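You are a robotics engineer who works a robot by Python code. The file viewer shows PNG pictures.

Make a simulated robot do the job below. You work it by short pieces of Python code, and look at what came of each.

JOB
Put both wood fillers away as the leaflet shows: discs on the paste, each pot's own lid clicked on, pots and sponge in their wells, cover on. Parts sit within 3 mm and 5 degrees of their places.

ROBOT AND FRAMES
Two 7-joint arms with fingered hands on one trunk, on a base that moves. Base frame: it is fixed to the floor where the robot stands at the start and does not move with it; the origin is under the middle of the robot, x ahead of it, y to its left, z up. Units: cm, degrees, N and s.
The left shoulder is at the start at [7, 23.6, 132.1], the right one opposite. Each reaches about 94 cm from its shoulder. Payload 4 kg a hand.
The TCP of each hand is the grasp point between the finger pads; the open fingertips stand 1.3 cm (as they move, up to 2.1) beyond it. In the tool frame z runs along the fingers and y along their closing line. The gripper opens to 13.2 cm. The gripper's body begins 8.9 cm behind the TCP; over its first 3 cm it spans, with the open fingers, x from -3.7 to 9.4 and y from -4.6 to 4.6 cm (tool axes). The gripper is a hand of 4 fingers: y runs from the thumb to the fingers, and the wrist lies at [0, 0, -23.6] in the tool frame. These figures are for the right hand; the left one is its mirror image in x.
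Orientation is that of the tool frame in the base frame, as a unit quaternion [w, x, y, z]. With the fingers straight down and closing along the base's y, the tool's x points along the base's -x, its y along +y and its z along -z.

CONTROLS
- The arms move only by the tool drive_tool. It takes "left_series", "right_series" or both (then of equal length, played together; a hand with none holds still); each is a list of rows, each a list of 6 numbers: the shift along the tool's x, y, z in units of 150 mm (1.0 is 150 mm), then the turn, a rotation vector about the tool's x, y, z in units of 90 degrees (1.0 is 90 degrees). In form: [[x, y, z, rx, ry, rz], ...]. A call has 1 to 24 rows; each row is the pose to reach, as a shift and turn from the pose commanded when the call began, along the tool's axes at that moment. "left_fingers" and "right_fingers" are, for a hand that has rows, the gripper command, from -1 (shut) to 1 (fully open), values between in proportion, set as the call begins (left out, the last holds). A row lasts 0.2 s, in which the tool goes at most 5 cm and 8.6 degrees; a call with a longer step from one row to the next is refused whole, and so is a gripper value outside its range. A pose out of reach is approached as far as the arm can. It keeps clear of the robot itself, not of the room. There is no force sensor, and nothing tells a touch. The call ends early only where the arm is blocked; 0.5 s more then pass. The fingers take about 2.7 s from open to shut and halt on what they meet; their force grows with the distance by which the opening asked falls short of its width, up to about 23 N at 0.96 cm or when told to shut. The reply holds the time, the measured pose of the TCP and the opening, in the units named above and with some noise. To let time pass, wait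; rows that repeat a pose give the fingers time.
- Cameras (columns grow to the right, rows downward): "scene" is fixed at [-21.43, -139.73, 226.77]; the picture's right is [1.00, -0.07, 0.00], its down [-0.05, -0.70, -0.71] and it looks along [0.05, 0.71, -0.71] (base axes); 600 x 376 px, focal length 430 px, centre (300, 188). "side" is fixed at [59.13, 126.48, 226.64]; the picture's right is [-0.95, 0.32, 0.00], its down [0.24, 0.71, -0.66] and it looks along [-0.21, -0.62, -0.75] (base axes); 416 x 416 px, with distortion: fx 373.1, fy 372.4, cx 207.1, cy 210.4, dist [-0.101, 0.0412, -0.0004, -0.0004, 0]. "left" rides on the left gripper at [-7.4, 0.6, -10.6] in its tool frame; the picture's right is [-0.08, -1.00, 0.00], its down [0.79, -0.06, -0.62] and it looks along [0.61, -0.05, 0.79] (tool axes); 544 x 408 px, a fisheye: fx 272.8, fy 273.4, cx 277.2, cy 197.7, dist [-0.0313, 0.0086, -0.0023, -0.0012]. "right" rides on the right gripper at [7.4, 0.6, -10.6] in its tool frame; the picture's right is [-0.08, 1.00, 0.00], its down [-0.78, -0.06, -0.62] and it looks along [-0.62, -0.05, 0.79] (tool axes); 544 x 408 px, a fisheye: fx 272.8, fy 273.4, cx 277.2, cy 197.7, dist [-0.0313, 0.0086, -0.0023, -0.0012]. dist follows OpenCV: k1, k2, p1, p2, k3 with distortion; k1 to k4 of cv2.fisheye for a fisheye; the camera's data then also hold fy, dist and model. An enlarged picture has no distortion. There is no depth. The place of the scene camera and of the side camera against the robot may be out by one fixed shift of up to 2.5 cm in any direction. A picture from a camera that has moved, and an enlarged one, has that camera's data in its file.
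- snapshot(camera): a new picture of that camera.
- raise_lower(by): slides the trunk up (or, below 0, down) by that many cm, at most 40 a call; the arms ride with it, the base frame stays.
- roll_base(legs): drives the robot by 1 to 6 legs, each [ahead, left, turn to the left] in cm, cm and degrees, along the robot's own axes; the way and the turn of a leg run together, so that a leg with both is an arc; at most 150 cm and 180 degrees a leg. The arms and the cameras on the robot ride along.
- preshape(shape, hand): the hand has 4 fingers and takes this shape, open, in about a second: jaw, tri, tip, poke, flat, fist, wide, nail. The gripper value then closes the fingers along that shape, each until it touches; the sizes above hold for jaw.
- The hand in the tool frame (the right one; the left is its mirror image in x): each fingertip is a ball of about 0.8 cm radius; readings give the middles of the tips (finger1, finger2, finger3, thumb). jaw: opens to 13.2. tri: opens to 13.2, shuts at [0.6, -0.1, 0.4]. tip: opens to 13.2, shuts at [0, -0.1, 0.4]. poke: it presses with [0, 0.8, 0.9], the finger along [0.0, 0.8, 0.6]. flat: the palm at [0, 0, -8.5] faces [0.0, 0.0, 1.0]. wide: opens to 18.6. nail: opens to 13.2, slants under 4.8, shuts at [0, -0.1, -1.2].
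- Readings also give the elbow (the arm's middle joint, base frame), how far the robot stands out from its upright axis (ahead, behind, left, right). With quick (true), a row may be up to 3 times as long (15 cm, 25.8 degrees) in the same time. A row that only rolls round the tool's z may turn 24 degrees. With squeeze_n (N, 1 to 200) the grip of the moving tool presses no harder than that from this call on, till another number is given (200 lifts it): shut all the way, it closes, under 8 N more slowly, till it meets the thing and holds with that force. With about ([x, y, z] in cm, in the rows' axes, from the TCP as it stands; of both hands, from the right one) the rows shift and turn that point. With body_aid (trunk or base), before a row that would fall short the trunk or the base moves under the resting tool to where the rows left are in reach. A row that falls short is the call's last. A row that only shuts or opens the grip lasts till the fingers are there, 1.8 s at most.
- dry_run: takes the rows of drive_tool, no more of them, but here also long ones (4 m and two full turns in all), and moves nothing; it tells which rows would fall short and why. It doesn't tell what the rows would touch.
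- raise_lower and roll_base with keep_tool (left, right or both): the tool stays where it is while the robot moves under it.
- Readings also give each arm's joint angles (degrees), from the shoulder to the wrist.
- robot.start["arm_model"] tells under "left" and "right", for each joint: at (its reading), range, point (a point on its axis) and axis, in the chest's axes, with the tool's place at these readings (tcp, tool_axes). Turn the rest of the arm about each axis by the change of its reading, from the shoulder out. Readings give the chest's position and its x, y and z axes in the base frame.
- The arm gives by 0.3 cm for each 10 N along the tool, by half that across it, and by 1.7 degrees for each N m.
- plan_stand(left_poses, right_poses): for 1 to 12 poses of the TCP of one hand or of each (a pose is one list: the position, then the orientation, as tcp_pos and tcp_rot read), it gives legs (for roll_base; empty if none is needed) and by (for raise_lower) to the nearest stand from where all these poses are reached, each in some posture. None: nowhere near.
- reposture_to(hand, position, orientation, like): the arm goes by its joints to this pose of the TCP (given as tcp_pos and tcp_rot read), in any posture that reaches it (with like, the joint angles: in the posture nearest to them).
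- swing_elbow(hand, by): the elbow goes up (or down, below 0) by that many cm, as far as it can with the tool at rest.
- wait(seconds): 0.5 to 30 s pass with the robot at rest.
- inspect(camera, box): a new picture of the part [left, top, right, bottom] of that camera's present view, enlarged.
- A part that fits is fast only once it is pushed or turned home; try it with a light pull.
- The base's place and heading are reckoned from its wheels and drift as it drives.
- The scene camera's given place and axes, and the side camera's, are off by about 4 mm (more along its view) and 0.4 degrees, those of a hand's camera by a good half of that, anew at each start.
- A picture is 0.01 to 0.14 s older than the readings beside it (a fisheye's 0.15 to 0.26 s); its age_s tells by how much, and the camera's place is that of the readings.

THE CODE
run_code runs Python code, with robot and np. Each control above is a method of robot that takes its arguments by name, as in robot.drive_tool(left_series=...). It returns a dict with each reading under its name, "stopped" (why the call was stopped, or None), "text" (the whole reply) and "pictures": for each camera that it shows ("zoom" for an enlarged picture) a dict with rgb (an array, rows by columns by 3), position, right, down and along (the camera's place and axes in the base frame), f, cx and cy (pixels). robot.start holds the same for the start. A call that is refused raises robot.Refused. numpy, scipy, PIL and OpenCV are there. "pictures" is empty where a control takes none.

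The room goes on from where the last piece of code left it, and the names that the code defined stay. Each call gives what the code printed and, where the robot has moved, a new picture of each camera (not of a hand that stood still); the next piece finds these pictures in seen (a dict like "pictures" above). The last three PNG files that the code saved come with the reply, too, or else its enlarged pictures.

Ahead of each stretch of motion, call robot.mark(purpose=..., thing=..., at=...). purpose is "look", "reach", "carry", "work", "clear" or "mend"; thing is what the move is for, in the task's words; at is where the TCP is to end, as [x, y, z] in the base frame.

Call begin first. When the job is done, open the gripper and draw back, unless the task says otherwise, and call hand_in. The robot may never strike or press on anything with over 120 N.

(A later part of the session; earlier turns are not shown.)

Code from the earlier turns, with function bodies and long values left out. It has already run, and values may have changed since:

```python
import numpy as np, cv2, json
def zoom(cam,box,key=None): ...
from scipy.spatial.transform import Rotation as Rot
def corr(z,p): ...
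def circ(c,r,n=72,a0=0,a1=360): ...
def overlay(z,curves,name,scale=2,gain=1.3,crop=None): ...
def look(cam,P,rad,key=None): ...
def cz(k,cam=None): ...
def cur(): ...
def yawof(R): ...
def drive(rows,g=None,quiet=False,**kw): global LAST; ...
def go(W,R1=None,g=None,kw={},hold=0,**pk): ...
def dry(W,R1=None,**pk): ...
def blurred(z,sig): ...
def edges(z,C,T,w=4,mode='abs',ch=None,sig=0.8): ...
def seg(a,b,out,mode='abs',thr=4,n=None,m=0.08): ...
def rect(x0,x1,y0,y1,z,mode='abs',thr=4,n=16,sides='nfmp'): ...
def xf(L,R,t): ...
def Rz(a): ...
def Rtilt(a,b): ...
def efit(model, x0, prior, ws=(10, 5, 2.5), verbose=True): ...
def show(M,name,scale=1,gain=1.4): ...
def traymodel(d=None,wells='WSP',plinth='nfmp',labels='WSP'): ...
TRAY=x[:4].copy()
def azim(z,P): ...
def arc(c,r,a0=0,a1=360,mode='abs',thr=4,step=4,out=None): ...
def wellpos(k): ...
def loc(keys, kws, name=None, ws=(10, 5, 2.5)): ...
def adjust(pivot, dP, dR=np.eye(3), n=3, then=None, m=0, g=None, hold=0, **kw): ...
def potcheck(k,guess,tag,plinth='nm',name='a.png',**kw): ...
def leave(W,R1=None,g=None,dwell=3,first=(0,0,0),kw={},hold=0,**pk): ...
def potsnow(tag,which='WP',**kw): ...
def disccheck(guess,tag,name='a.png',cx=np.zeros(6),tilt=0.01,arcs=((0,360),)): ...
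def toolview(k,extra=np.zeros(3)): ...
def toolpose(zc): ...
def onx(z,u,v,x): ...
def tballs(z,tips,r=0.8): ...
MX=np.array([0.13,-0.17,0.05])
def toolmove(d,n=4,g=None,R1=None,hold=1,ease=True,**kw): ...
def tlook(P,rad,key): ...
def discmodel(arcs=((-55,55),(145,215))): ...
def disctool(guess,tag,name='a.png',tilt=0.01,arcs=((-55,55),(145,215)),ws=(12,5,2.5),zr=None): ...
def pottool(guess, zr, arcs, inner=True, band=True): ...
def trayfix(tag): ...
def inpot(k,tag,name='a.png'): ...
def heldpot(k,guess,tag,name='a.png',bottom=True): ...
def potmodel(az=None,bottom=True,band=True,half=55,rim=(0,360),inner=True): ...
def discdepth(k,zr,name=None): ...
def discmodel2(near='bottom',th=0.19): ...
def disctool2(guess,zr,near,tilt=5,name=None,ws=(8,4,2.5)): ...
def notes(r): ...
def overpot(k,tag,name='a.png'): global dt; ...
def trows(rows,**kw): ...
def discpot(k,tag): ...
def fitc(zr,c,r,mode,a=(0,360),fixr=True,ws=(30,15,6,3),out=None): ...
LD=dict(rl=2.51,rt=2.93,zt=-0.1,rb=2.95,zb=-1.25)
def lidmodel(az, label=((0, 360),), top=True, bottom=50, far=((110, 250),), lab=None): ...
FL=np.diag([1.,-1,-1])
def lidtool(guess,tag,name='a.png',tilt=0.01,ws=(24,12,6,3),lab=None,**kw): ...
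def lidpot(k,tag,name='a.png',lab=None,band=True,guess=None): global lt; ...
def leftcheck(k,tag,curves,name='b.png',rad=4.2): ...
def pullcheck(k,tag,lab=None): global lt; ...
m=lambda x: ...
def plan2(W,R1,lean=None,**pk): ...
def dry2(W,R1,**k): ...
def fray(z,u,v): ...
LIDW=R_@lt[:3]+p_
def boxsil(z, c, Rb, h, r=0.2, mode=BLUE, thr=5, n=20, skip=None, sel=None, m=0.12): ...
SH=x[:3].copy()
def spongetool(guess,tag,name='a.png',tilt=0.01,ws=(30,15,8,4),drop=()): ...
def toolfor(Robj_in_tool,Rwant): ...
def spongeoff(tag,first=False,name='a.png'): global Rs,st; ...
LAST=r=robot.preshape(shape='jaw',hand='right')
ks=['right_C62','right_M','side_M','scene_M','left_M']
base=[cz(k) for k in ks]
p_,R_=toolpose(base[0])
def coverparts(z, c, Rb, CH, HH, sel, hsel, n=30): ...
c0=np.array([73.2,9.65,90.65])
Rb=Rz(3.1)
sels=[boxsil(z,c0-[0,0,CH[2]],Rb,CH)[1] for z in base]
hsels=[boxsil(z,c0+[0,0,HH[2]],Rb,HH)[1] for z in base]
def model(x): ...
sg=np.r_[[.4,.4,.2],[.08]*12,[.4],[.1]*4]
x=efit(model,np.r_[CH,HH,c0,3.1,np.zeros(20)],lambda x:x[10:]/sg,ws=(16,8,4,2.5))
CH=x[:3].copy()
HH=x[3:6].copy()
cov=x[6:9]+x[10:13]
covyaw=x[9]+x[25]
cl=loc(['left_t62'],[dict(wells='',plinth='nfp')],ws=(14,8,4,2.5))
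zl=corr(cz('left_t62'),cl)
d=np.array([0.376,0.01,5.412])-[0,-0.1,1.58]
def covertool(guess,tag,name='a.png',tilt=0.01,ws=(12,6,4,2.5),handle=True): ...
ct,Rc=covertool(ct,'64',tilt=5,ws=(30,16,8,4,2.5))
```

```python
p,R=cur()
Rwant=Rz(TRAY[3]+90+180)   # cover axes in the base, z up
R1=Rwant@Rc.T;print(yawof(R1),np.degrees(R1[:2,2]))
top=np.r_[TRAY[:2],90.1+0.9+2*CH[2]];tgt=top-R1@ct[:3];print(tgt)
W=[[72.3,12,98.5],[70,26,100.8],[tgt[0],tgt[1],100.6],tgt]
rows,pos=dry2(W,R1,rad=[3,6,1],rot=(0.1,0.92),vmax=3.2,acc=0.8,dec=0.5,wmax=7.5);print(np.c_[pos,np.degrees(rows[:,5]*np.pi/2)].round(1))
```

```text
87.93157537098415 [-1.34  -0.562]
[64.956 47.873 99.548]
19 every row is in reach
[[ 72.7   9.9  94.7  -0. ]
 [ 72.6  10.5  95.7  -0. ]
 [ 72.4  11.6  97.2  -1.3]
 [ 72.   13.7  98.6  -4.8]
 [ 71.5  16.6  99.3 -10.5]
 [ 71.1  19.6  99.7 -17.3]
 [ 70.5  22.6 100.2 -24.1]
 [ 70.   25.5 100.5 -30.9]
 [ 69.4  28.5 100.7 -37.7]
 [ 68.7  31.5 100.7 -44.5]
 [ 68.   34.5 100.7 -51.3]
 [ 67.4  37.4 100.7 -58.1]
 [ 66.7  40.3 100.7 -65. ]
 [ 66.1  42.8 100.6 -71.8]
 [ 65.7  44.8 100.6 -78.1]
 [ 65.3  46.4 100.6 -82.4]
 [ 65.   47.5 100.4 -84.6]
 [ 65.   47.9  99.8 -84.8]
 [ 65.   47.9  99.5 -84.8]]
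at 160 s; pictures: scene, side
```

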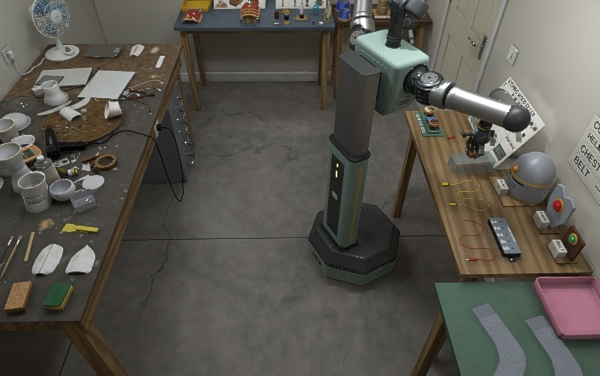

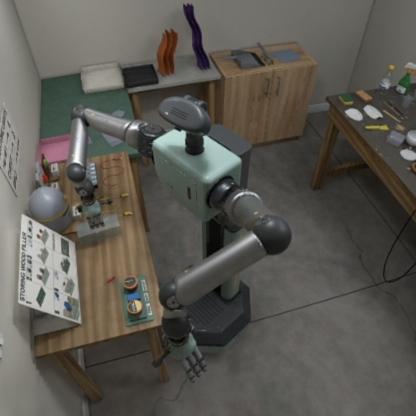

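```python
r=drive(np.vstack([rows,rows[-1:],rows[-1:]]));notes(r)
def coverlines(c,Rb):
    L=rect(-CH[0],CH[0],-CH[1],CH[1],-0.1,n=30)+rect(-CH[0],CH[0],-CH[1],CH[1],-2*CH[2],n=30)
    L=xf(L,Rb,c);return [np.vstack([e['P'] for e in L[:4]]),np.vstack([e['P'] for e in L[4:]])]
if np.linalg.norm(cur()[0]-tgt)<2:
    ct,Rc=covertool(ct,'65',tilt=5,name='b.png')
    look('right',wellpos('S')+[-3,-3,0],8,'right_t65')
    cx=loc(['right_t65'],[dict(wells='',plinth='',labels='WSP')],ws=(16,8,4,2.5));z=corr(cz('right_t65'),cx)
    p_,R_=toolpose(z);c=p_+R_@ct[:3];Rb=R_@Rc
    print('mouth-tray',c-Rb[:,2]*2*CH[2]-TRAY[:3],'tilt',np.degrees(Rb[:2,2]),'yaw',(np.degrees(np.arctan2(Rb[1,0],Rb[0,0]))-TRAY[3])%180-90)
    overlay(z,[np.vstack([e['P'] for e in xf(traymodel(wells=''),Rz(TRAY[3]),TRAY[:3])])]+coverlines(c,Rb),'a.png')
    look('left',[65,49,89],11,'left_t65');cl=loc(['left_t65'],[dict(wells='',plinth='nfp')],ws=(14,8,4,2.5));zl=corr(cz('left_t65'),cl)
    overlay(zl,coverlines(c,Rb),'c.png')
```

```text
t 164.7 stopped None tcp [64.98 47.71 99.53] yaw 87.56 tilt [-1.306 -0.458] gap 0.85 q [107.2, 4.3, -111.9, 102.6, -66.0, 13.6, 34.0] chest z 132.3
 tips [[2.23, 1.0, 0.52], [-0.01, 1.04, 0.49], [-2.34, 0.87, 0.51], [0.0, -1.7, 0.4]]
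['right_elbow: [72.81, 21.86, 141.53]']
  fit med px 0.22 n 157
cover in tool [-0.038 -0.407  1.603  0.403 -0.206 -1.248]
  fit med px 0.11 n 32
  cam corr [0.258 0.164 0.014] [-0.061 -0.055 -0.038]
mouth-tray [ 0.227 -0.073  5.239] tilt [-0.004  0.179] yaw -0.0002925541611915605
  fit med px 0.07 n 201
  cam corr [-0.109 -0.116  0.036] [-0.008  0.02   0.02 ]
at 165 s; pictures: scene, right, side, b.png, a.png, c.png
```

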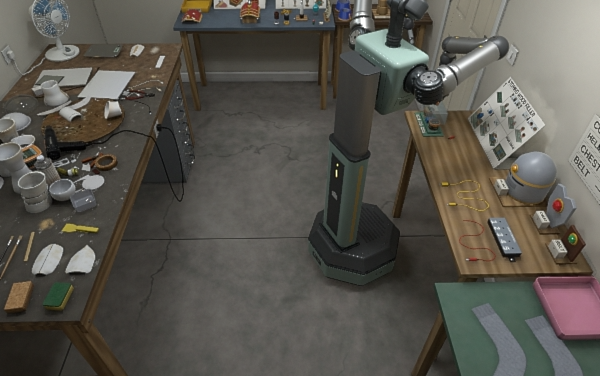

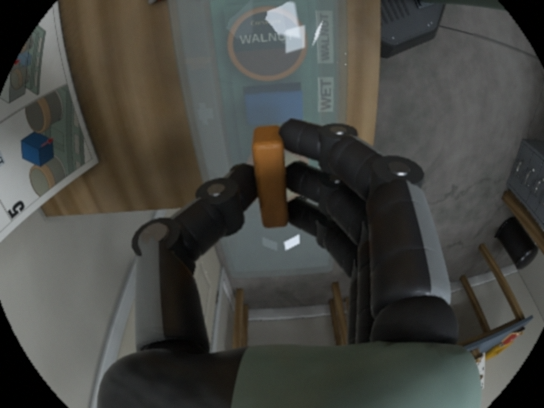

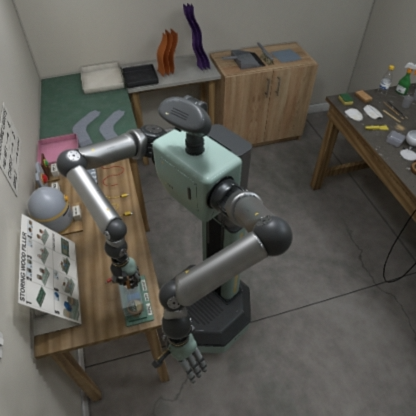

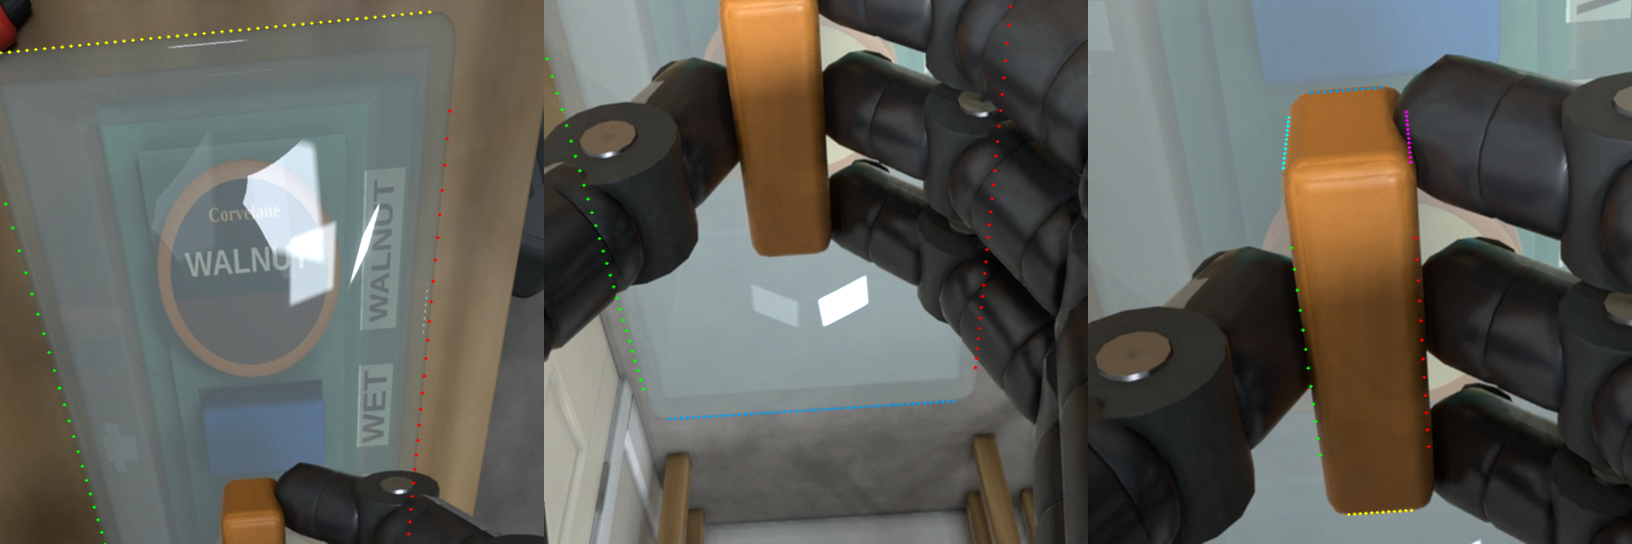

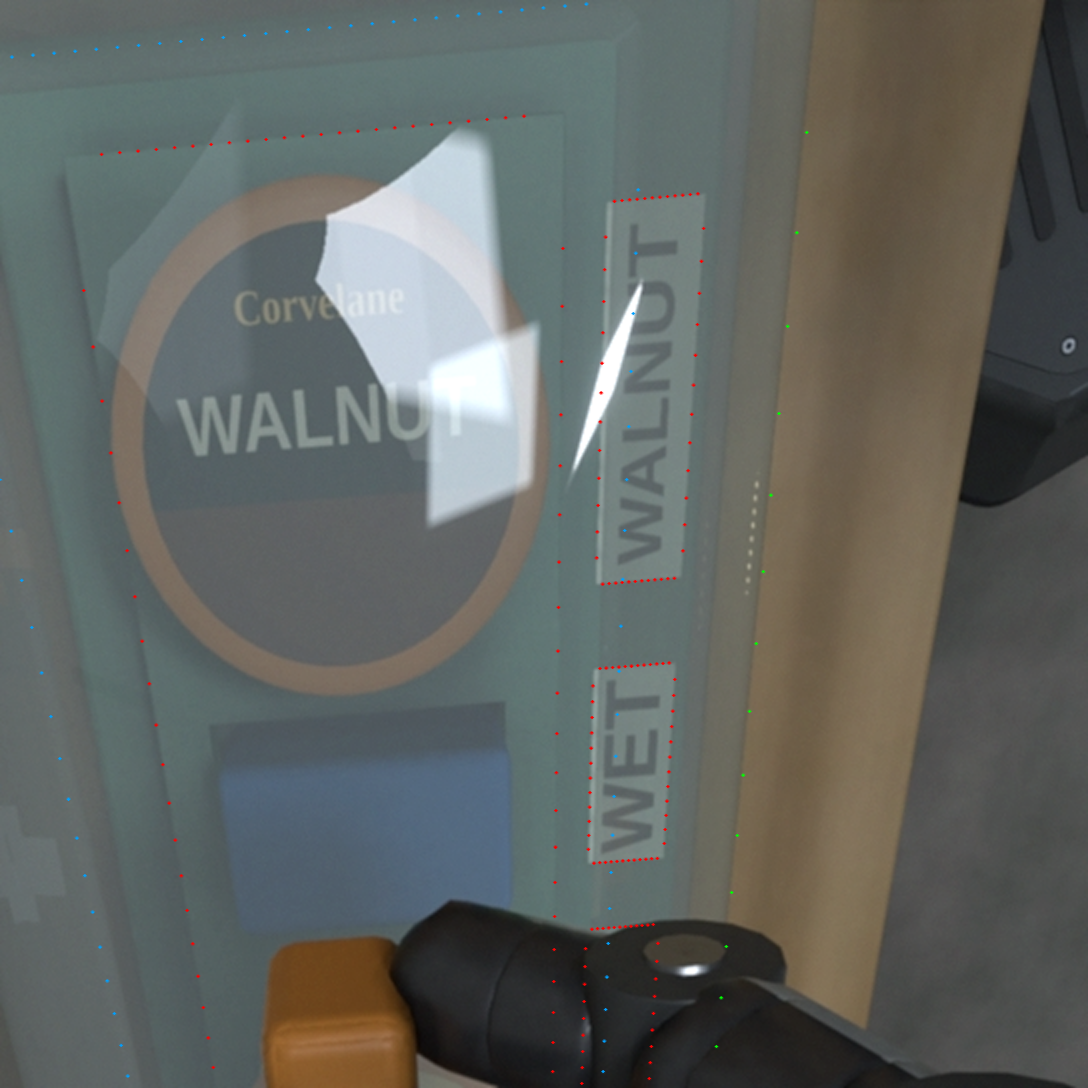

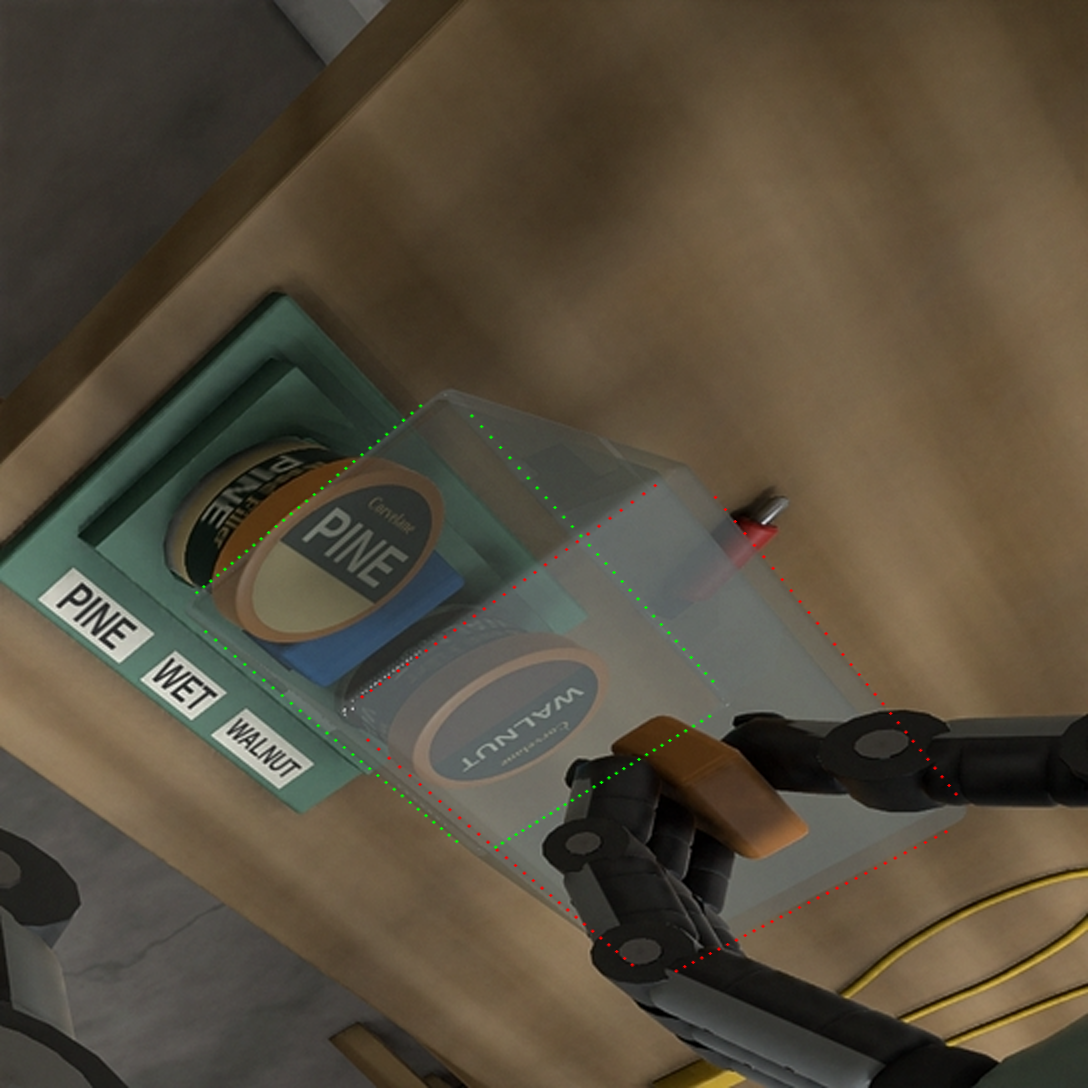

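```python
def coverfix(tag,name='a.png'):
    global ct,Rc
    ct,Rc=covertool(ct,tag,tilt=5,name=None)
    look('right',wellpos('S')+[-2,-3,0],7.5,'right_t'+tag)
    look('left',[65,49,87],10,'left_t'+tag);cl=loc(['left_t'+tag],[dict(wells='',plinth='')],ws=(14,8,4,2.5));zl=corr(cz('left_t'+tag),cl)
    z0=cz('right_t'+tag);TM=[dict(e,thr=2.5) for e in xf(traymodel(wells='',plinth='m',labels='WS'),Rz(TRAY[3]),TRAY[:3])]
    TM.append(arc(LIDW,LD['rl'],mode=[1,0,-0.5],thr=2,step=4))
    def cp(x):
        p_,R_=toolpose(corr(z0,x));return p_+R_@ct[:3],R_@Rc
    m=lambda x:[(corr(z0,x),TM)]
    x=efit(m,np.zeros(6),lambda x:x/np.array([.2,.2,.2,.12,.12,.12]),ws=(12,8,4,2.5))
    c,Rb=cp(x)
    def rep(c,Rb,s):
        mouth=c-Rb[:,2]*2*CH[2];yaw=(np.degrees(np.arctan2(Rb[1,0],Rb[0,0]))-TRAY[3])%180-90;tl=np.degrees(Rb[:2,2])
        print(s,'mouth-tray',mouth-TRAY[:3],'tilt',tl,'yaw %.2f'%yaw);return mouth,yaw,tl
    out=rep(c,Rb,'right:')
    sel=boxsil(zl,c-Rb[:,2]*CH[2],Rb,CH)[1]
    pose=lambda y:(c+y[:3],Rot.from_rotvec(np.radians(y[3:])).as_matrix()@Rb)
    m2=lambda y:[(zl,boxsil(zl,pose(y)[0]-pose(y)[1][:,2]*CH[2],pose(y)[1],CH,r=0.15,mode='abs',thr=3,n=30,sel=sel)[0])]
    y=efit(m2,np.zeros(6),lambda y:y/np.array([.1,.05,.05,.2,.2,.2]),ws=(5,3,2))
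    out2=rep(*pose(y),'left: ')
    show([(corr(z0,x),TM+[dict(P=coverlines(c,Rb)[1])]),(zl,m2(y)[0][1])],name)
    return out,out2
mouth=c-Rb[:,2]*2*CH[2];d=TRAY[:3]+[0,0,0.45]-mouth;d[0]-=0.04
p,R=cur();r=go([p+[d[0],d[1],-1.2],p+d],Rtilt(0,-0.15)@R,rad=1,vmax=1.5,acc=0.7,dec=0.3,hold=2)
(mouth,yaw,tl),o2=coverfix('66')
```

```text
t 166.6 stopped None tcp [64.62 47.84 94.82] yaw 87.56 tilt [-1.306 -0.458] gap 0.85 q [102.1, 2.8, -114.9, 100.5, -63.6, 8.7, 33.3] chest z 132.3
 tips [[2.23, 1.0, 0.52], [-0.01, 1.04, 0.49], [-2.34, 0.87, 0.51], [0.0, -1.7, 0.4]]
  fit med px 0.21 n 151
cover in tool [-0.04  -0.408  1.599  0.391 -0.164 -1.286]
  fit med px 0.06 n 144
  cam corr [-0.088 -0.083  0.064] [-0.053  0.024  0.002]
  fit med px 0.18 n 193
right: mouth-tray [-0.159 -0.181  0.402] tilt [-0.214  0.353] yaw -0.01
  fit med px 0.26 n 131
left:  mouth-tray [-0.089 -0.163  0.366] tilt [-0.135  0.075] yaw 0.16
at 167 s; pictures: scene, right, side, a.png
```

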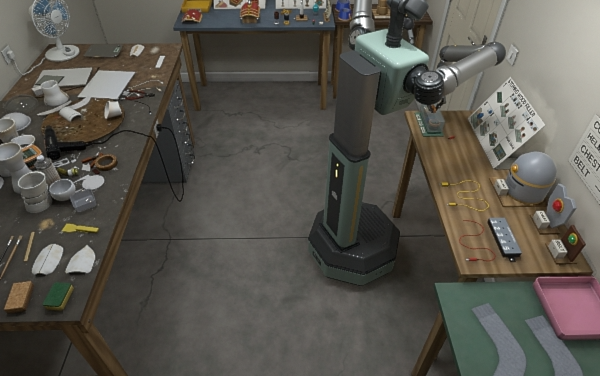

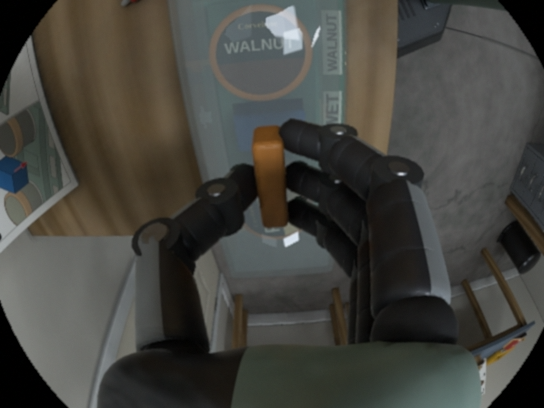

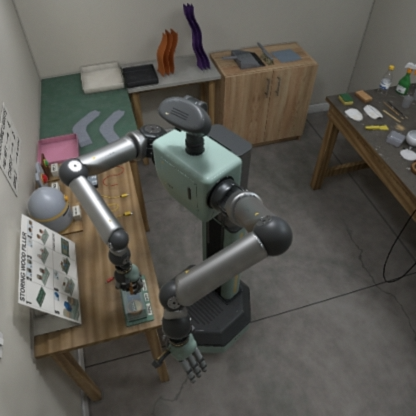

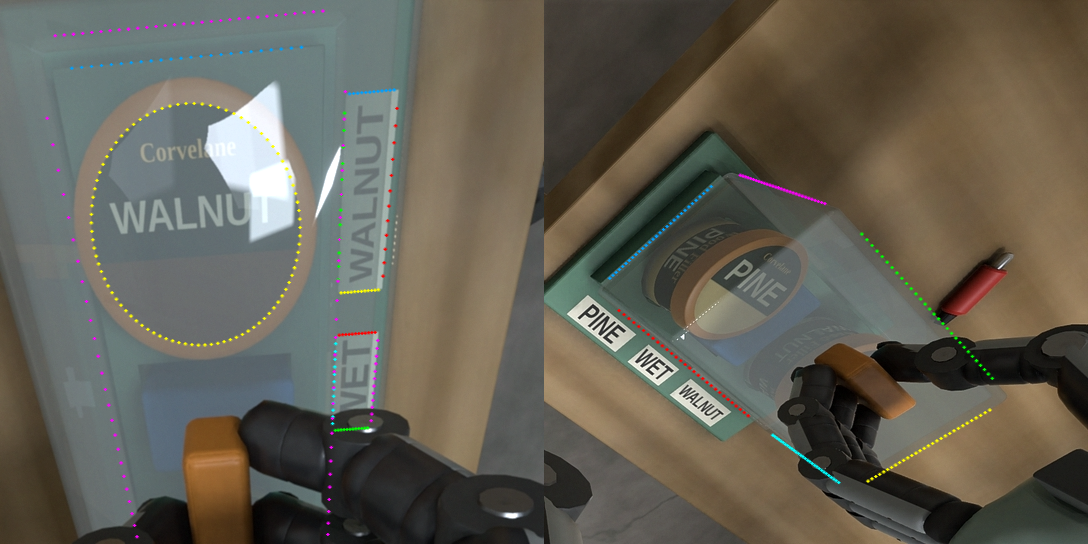

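```python
r=adjust(mouth,[0.12,0.16,-0.12],Rtilt(0.15,-0.2),n=2,then=[0,0,-0.75],m=3,hold=2)
(mouth,yaw,tl),o2=coverfix('67')
```

```text
t 168.3 stopped None tcp [64.89 47.87 94.04] yaw 87.56 tilt [-1.306 -0.458] gap 0.85 q [101.2, 2.5, -115.6, 99.4, -63.2, 8.3, 32.4] chest z 132.3
 tips [[2.23, 1.0, 0.52], [-0.01, 1.04, 0.49], [-2.34, 0.87, 0.51], [0.0, -1.7, 0.4]]
  fit med px 0.22 n 124
cover in tool [-0.023 -0.4    1.576  0.449 -0.864 -1.055]
  fit med px 0.06 n 144
  cam corr [-0.091 -0.079  0.059] [-0.054  0.027 -0.006]
  fit med px 0.19 n 198
right: mouth-tray [ 0.067 -0.018 -0.345] tilt [ 0.047 -0.405] yaw -0.12
  fit med px 0.16 n 146
left:  mouth-tray [ 0.094  0.002 -0.365] tilt [ 0.255 -0.224] yaw -0.03
at 168 s; pictures: scene, right, side, a.png
```

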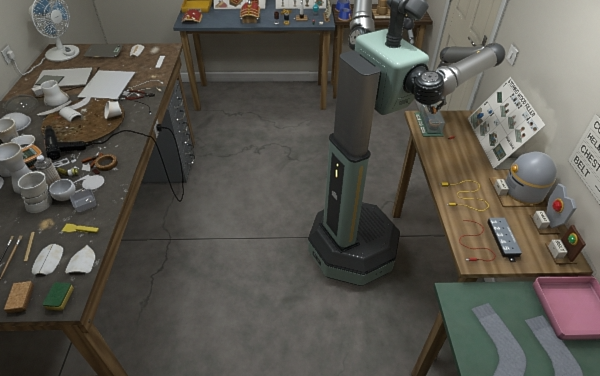

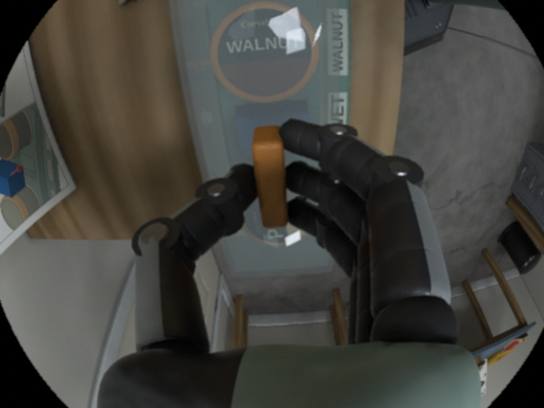

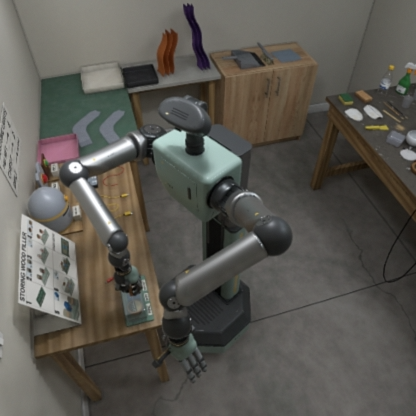

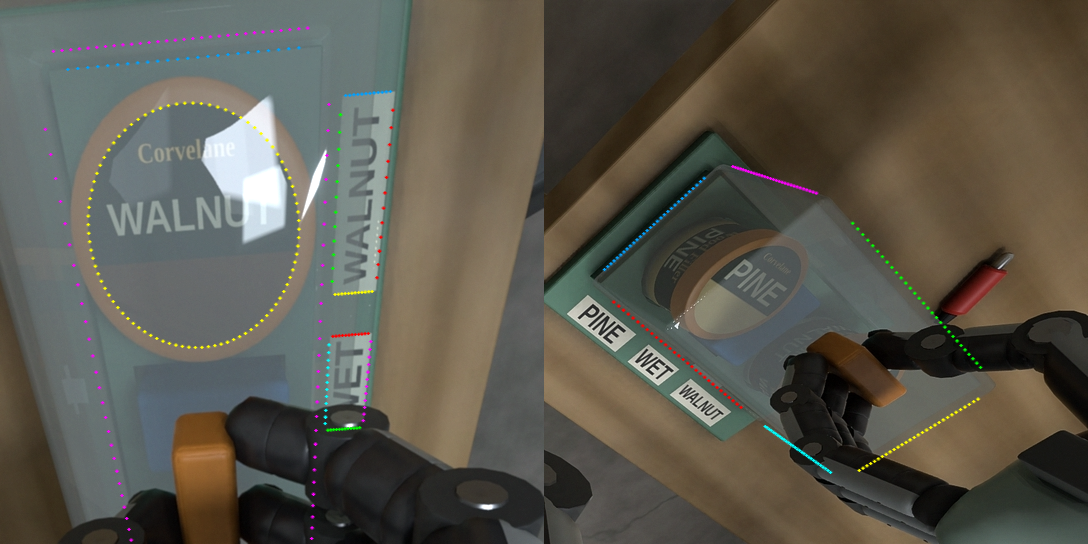

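```python
r=adjust(mouth,[-0.06,0,-0.98],n=3,hold=2)
(mouth,yaw,tl),o2=coverfix('68')
```

```text
t 169.4 stopped None tcp [64.74 47.97 93.17] yaw 87.56 tilt [-1.306 -0.458] gap 0.92 q [100.2, 2.0, -116.1, 98.6, -62.7, 7.5, 32.2] chest z 132.19
 tips [[2.23, 1.0, 0.52], [-0.01, 1.04, 0.49], [-2.34, 0.87, 0.51], [0.0, -1.7, 0.4]]
  fit med px 0.19 n 126
cover in tool [-0.031 -0.42   1.599  0.529 -0.425 -1.244]
  fit med px 0.05 n 144
  cam corr [-0.085 -0.061  0.055] [-0.054  0.027 -0.001]
  fit med px 0.17 n 192
right: mouth-tray [ 0.049  0.061 -1.258] tilt [-0.22   0.059] yaw -0.15
  fit med px 0.25 n 114
left:  mouth-tray [ 0.065  0.08  -1.275] tilt [ 0.011 -0.191] yaw -0.07
at 169 s; pictures: scene, right, side, a.png
```

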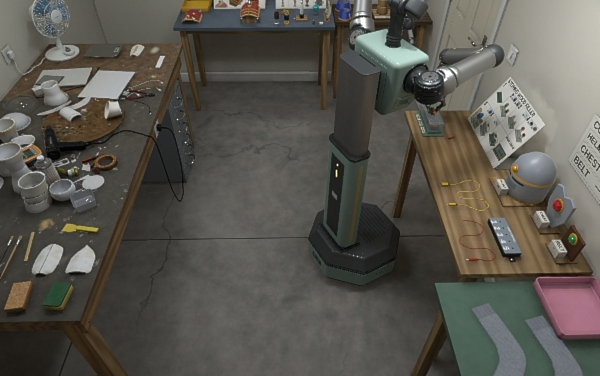

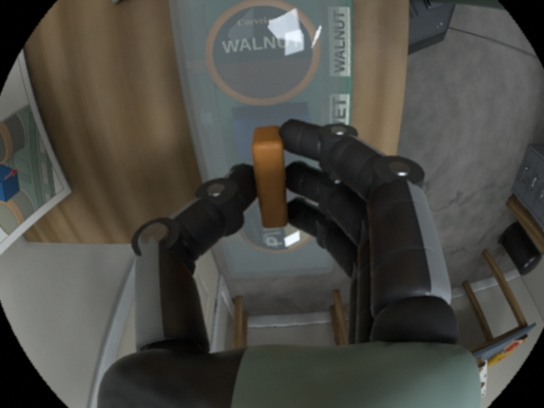

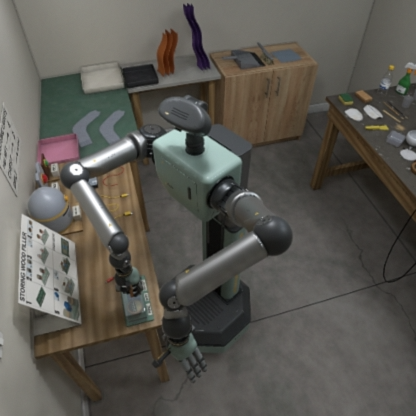

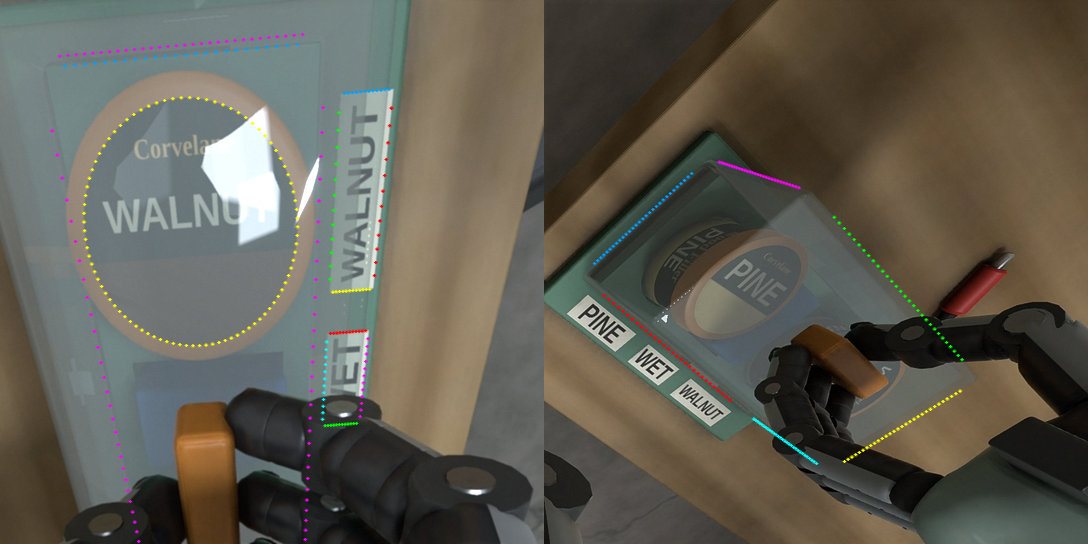

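```python
print(cur())
print(TRAY, CH)
```

```text
(array([64.74, 47.97, 93.17]), array([[-0.042, -0.999, -0.023],
       [-0.999,  0.043, -0.008],
       [ 0.009,  0.022, -1.   ]]))
[65.31  47.871 85.855 -2.807] [9.824 3.989 3.466]
at 169 s; pictures: none, as the robot has not moved
```

```python
z=look('left',[65,48,92],9,'left_hG')
z=look('right',[64.8,48,92.5],7,'right_hG')
print({k:LAST[k] for k in LAST if 'right' in k and 'pic' not in k})
p,R=cur()
rows,pos=dry2([[64.74,47.97,98],[62,46,108]],R)
print(np.round(pos,1))
```

```text
{'right_tcp_pos': [64.74, 47.97, 93.17], 'right_tcp_rot': [-0.011, -0.692, 0.722, 0.005], 'right_finger_gap': 0.92, 'right_shape': 'jaw', 'right_fingertips': [[2.23, 1.0, 0.52], [-0.01, 1.04, 0.49], [-2.34, 0.87, 0.51], [0.0, -1.7, 0.4]], 'right_joint angles': [100.2, 2.0, -116.1, 98.6, -62.7, 7.5, 32.2], 'right_elbow': [72.97, 23.58, 137.14], "right joints allow a turn about the tool's z of": [140.0, -220.0]}
8 every row is in reach
[[ 64.7  48.   93.7]
 [ 64.7  47.9  95.4]
 [ 64.4  47.7  98.1]
 [ 63.7  47.2 101.6]
 [ 63.   46.7 104.4]
 [ 62.4  46.3 106.4]
 [ 62.1  46.1 107.6]
 [ 62.   46.  108. ]]
at 169 s; pictures: scene, side, 548_zoom.png, 550_zoom.png
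```

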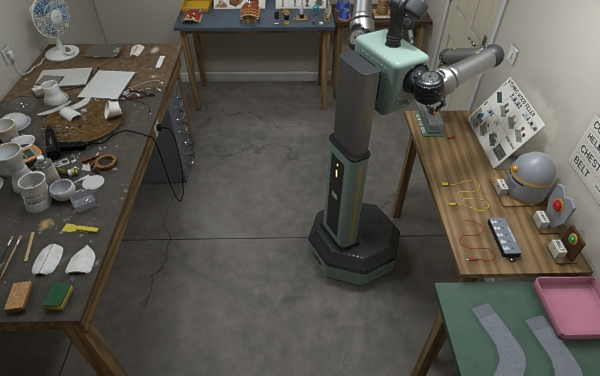

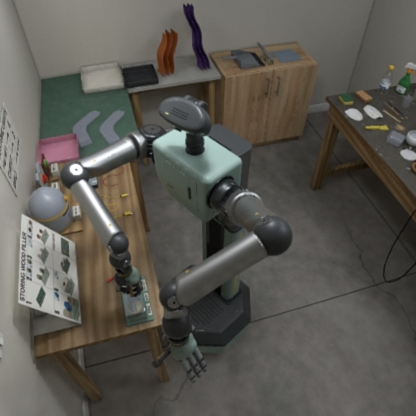

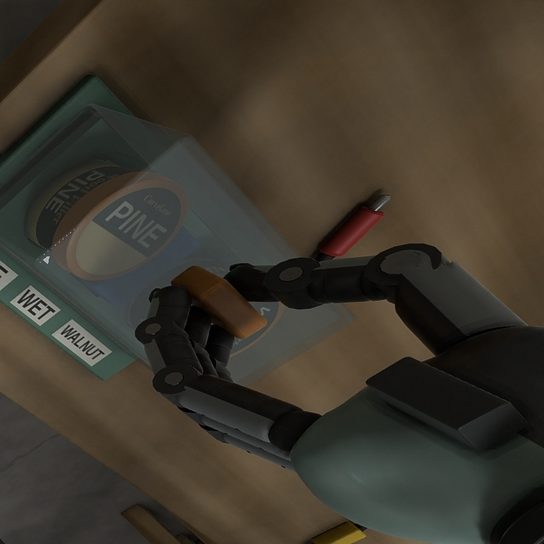

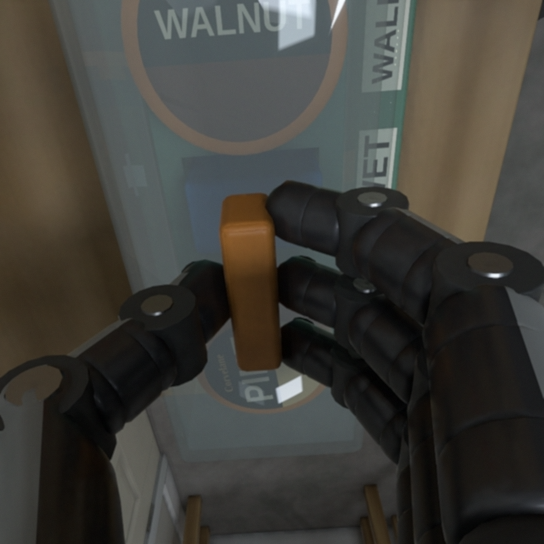

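```python
robot.mark(purpose='clear',thing='cover',at=[62,46,108])
r=drive(np.zeros((1,6)),g=4.5)
print(LAST['right_fingertips'])
```

```text
t 171.6 stopped None tcp [64.78 48.01 93.14] yaw 87.56 tilt [-1.306 -0.458] gap 4.39 q [100.2, 2.0, -116.2, 98.6, -62.7, 7.5, 32.2] chest z 132.18
 tips [[2.29, 3.04, 0.54], [0.03, 3.03, 0.57], [-2.33, 3.03, 0.67], [0.02, -3.25, 0.32]]
[[2.29, 3.04, 0.54], [0.03, 3.03, 0.57], [-2.33, 3.03, 0.67], [0.02, -3.25, 0.32]]
at 172 s; pictures: scene, right, side
```

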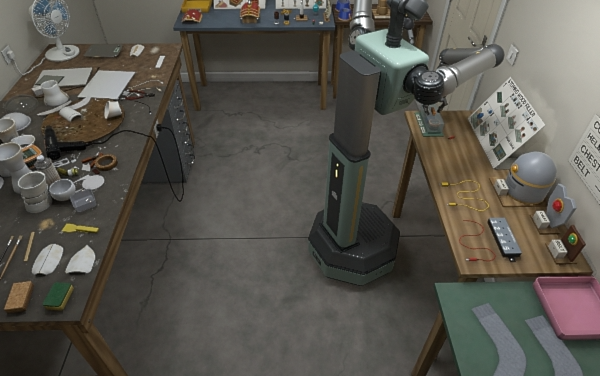

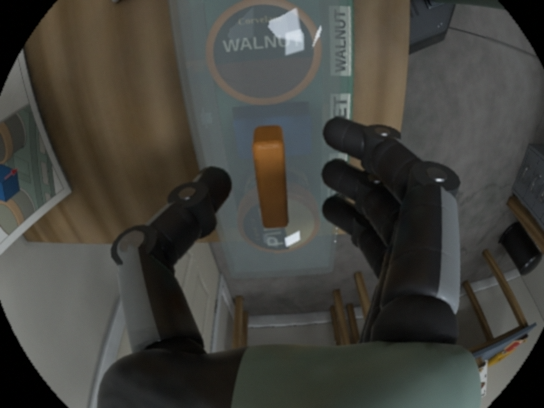

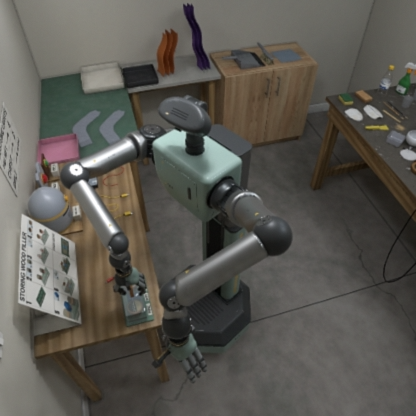

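```python
p,R=cur()
rows,pos=dry2([[p[0],p[1],98],[62,46,108]],R)
r=drive(rows,g=10)
z=look('left',[65,48,88],13,'left_tF')
z=look('right',[65,48,88],14,'right_tF')
z=look('side',[65,48,88],16,'side_tF')
```

```text
8 every row is in reach
t 173.6 stopped None tcp [ 62.12  45.74 107.69] yaw 87.56 tilt [-1.306 -0.458] gap 9.87 q [115.2, 8.1, -103.7, 111.4, -71.0, 20.7, 40.1] chest z 132.18
 tips [[2.25, 5.87, 0.46], [0.07, 5.79, 0.56], [-2.27, 5.85, 0.54], [0.03, -5.89, 0.36]]
at 174 s; pictures: scene, right, side, 558_zoom.png, 560_zoom.png, 562_zoom.png
```

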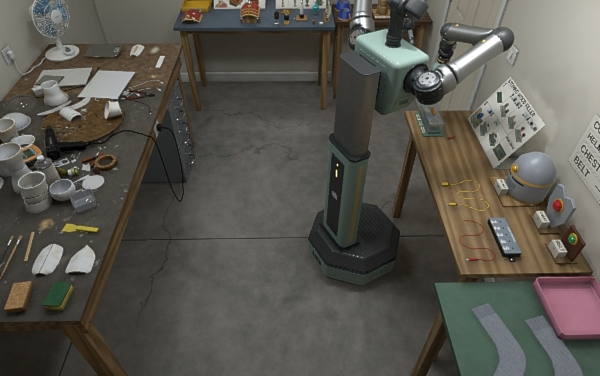

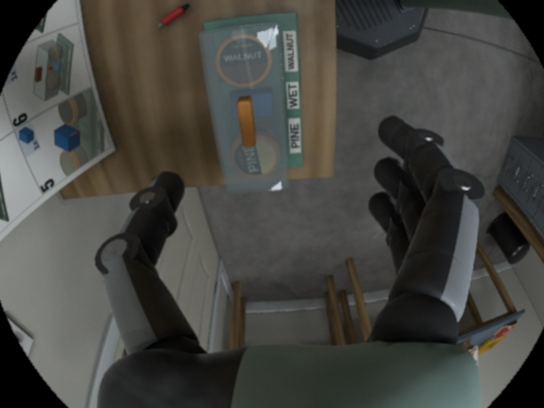

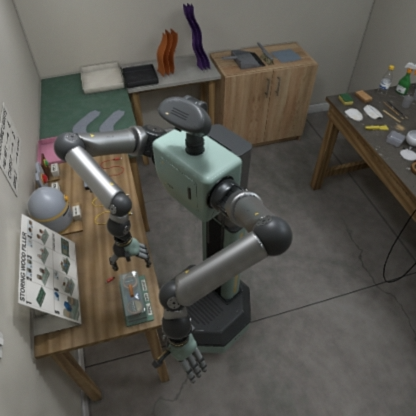

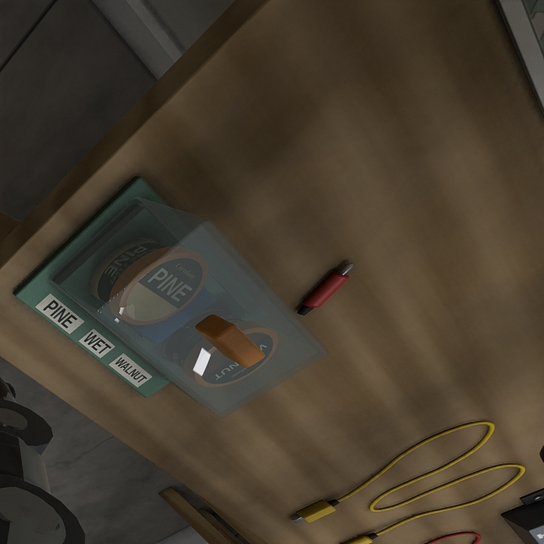

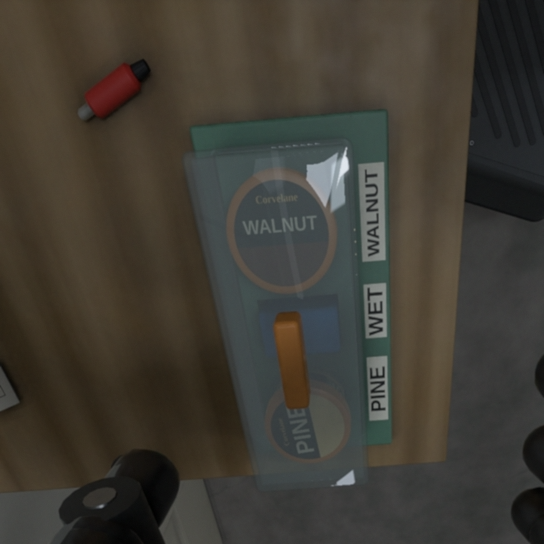

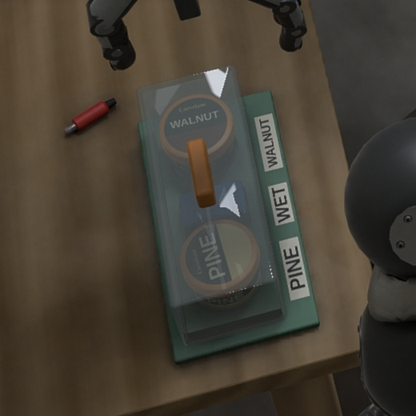

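```python
c=np.array(TRAY[:3])+[0,0,-1.26+2*CH[2]];Rb=Rz(TRAY[3]+90)
for k in ('left_tF','right_tF'):
    try:
        x=loc([k],[dict(wells='',plinth='')],ws=(14,8,4,2.5))
        overlay(corr(cz(k),x),coverlines(c,Rb),'fin_'+k+'.png')
    except Exception as e:
        print(k,repr(e))
z=zoom('side',[10,205,95,335],'side_leafF')
from PIL import Image
Image.fromarray(z['rgb']).save('leafF.png')
```

```text
fit med px 0.05 n 142
  cam corr [-0.104 -0.081  0.049] [-0.06   0.013  0.007]
  fit med px 0.10 n 144
  cam corr [ 0.366 -0.128 -0.117] [ 0.058 -0.151 -0.048]
at 174 s; pictures: fin_left_tF.png, fin_right_tF.png, leafF.png
```

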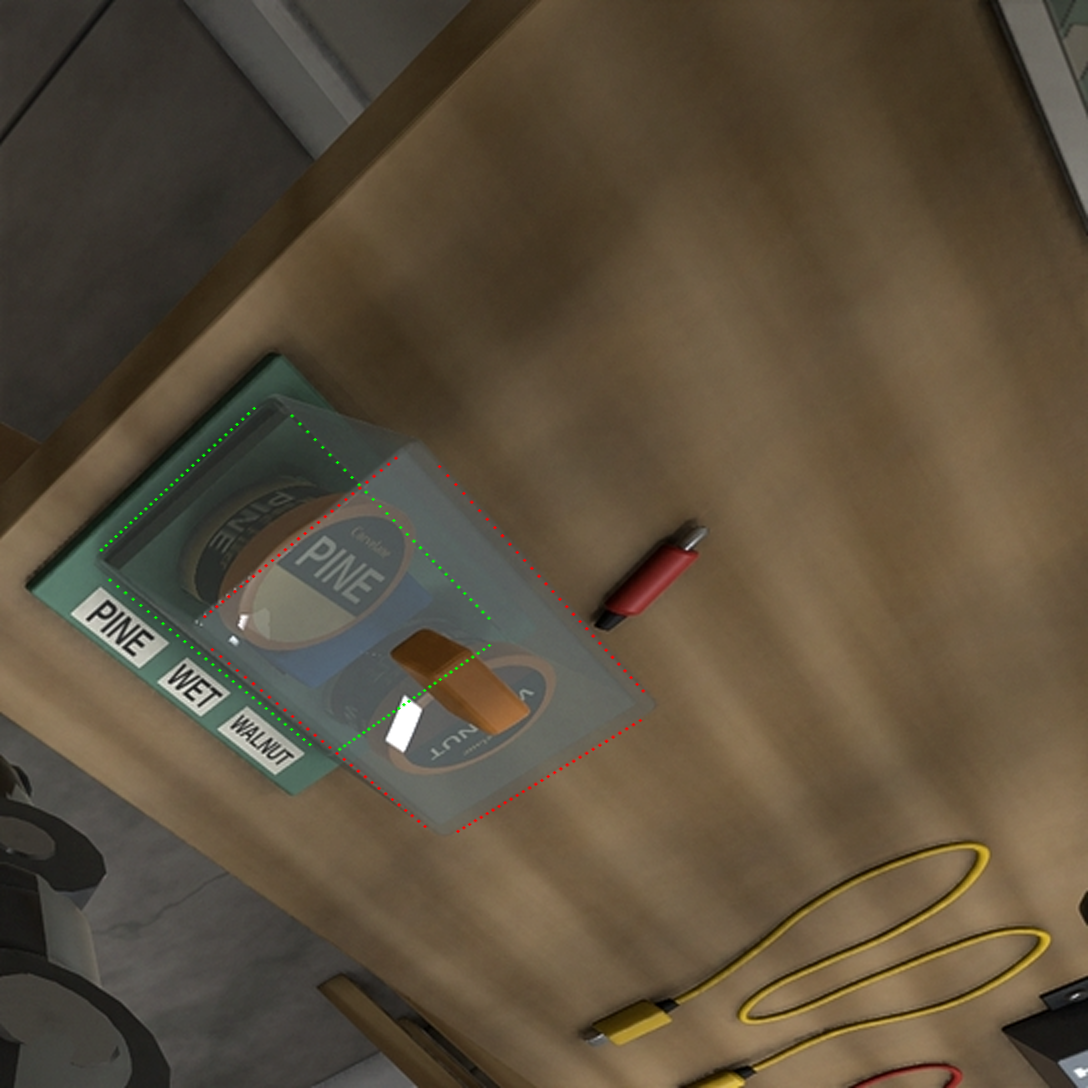

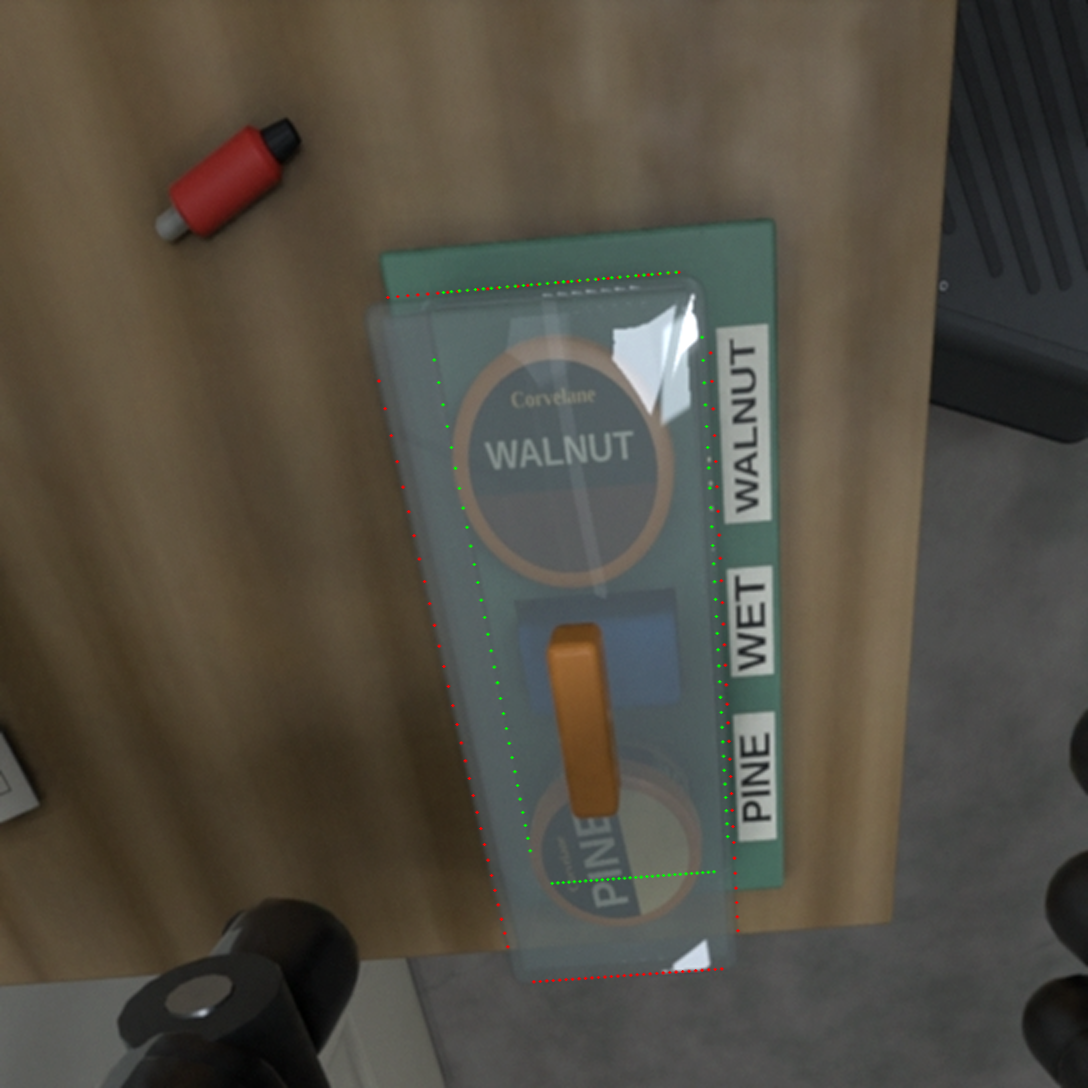

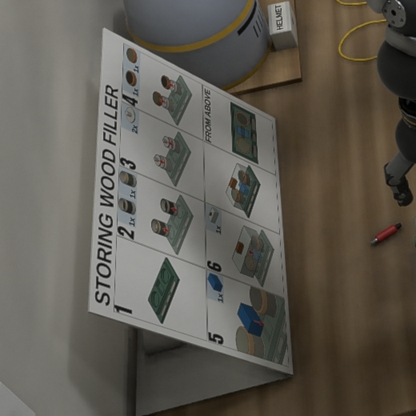

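Request:
hand_in()

```text
Handed in.
```

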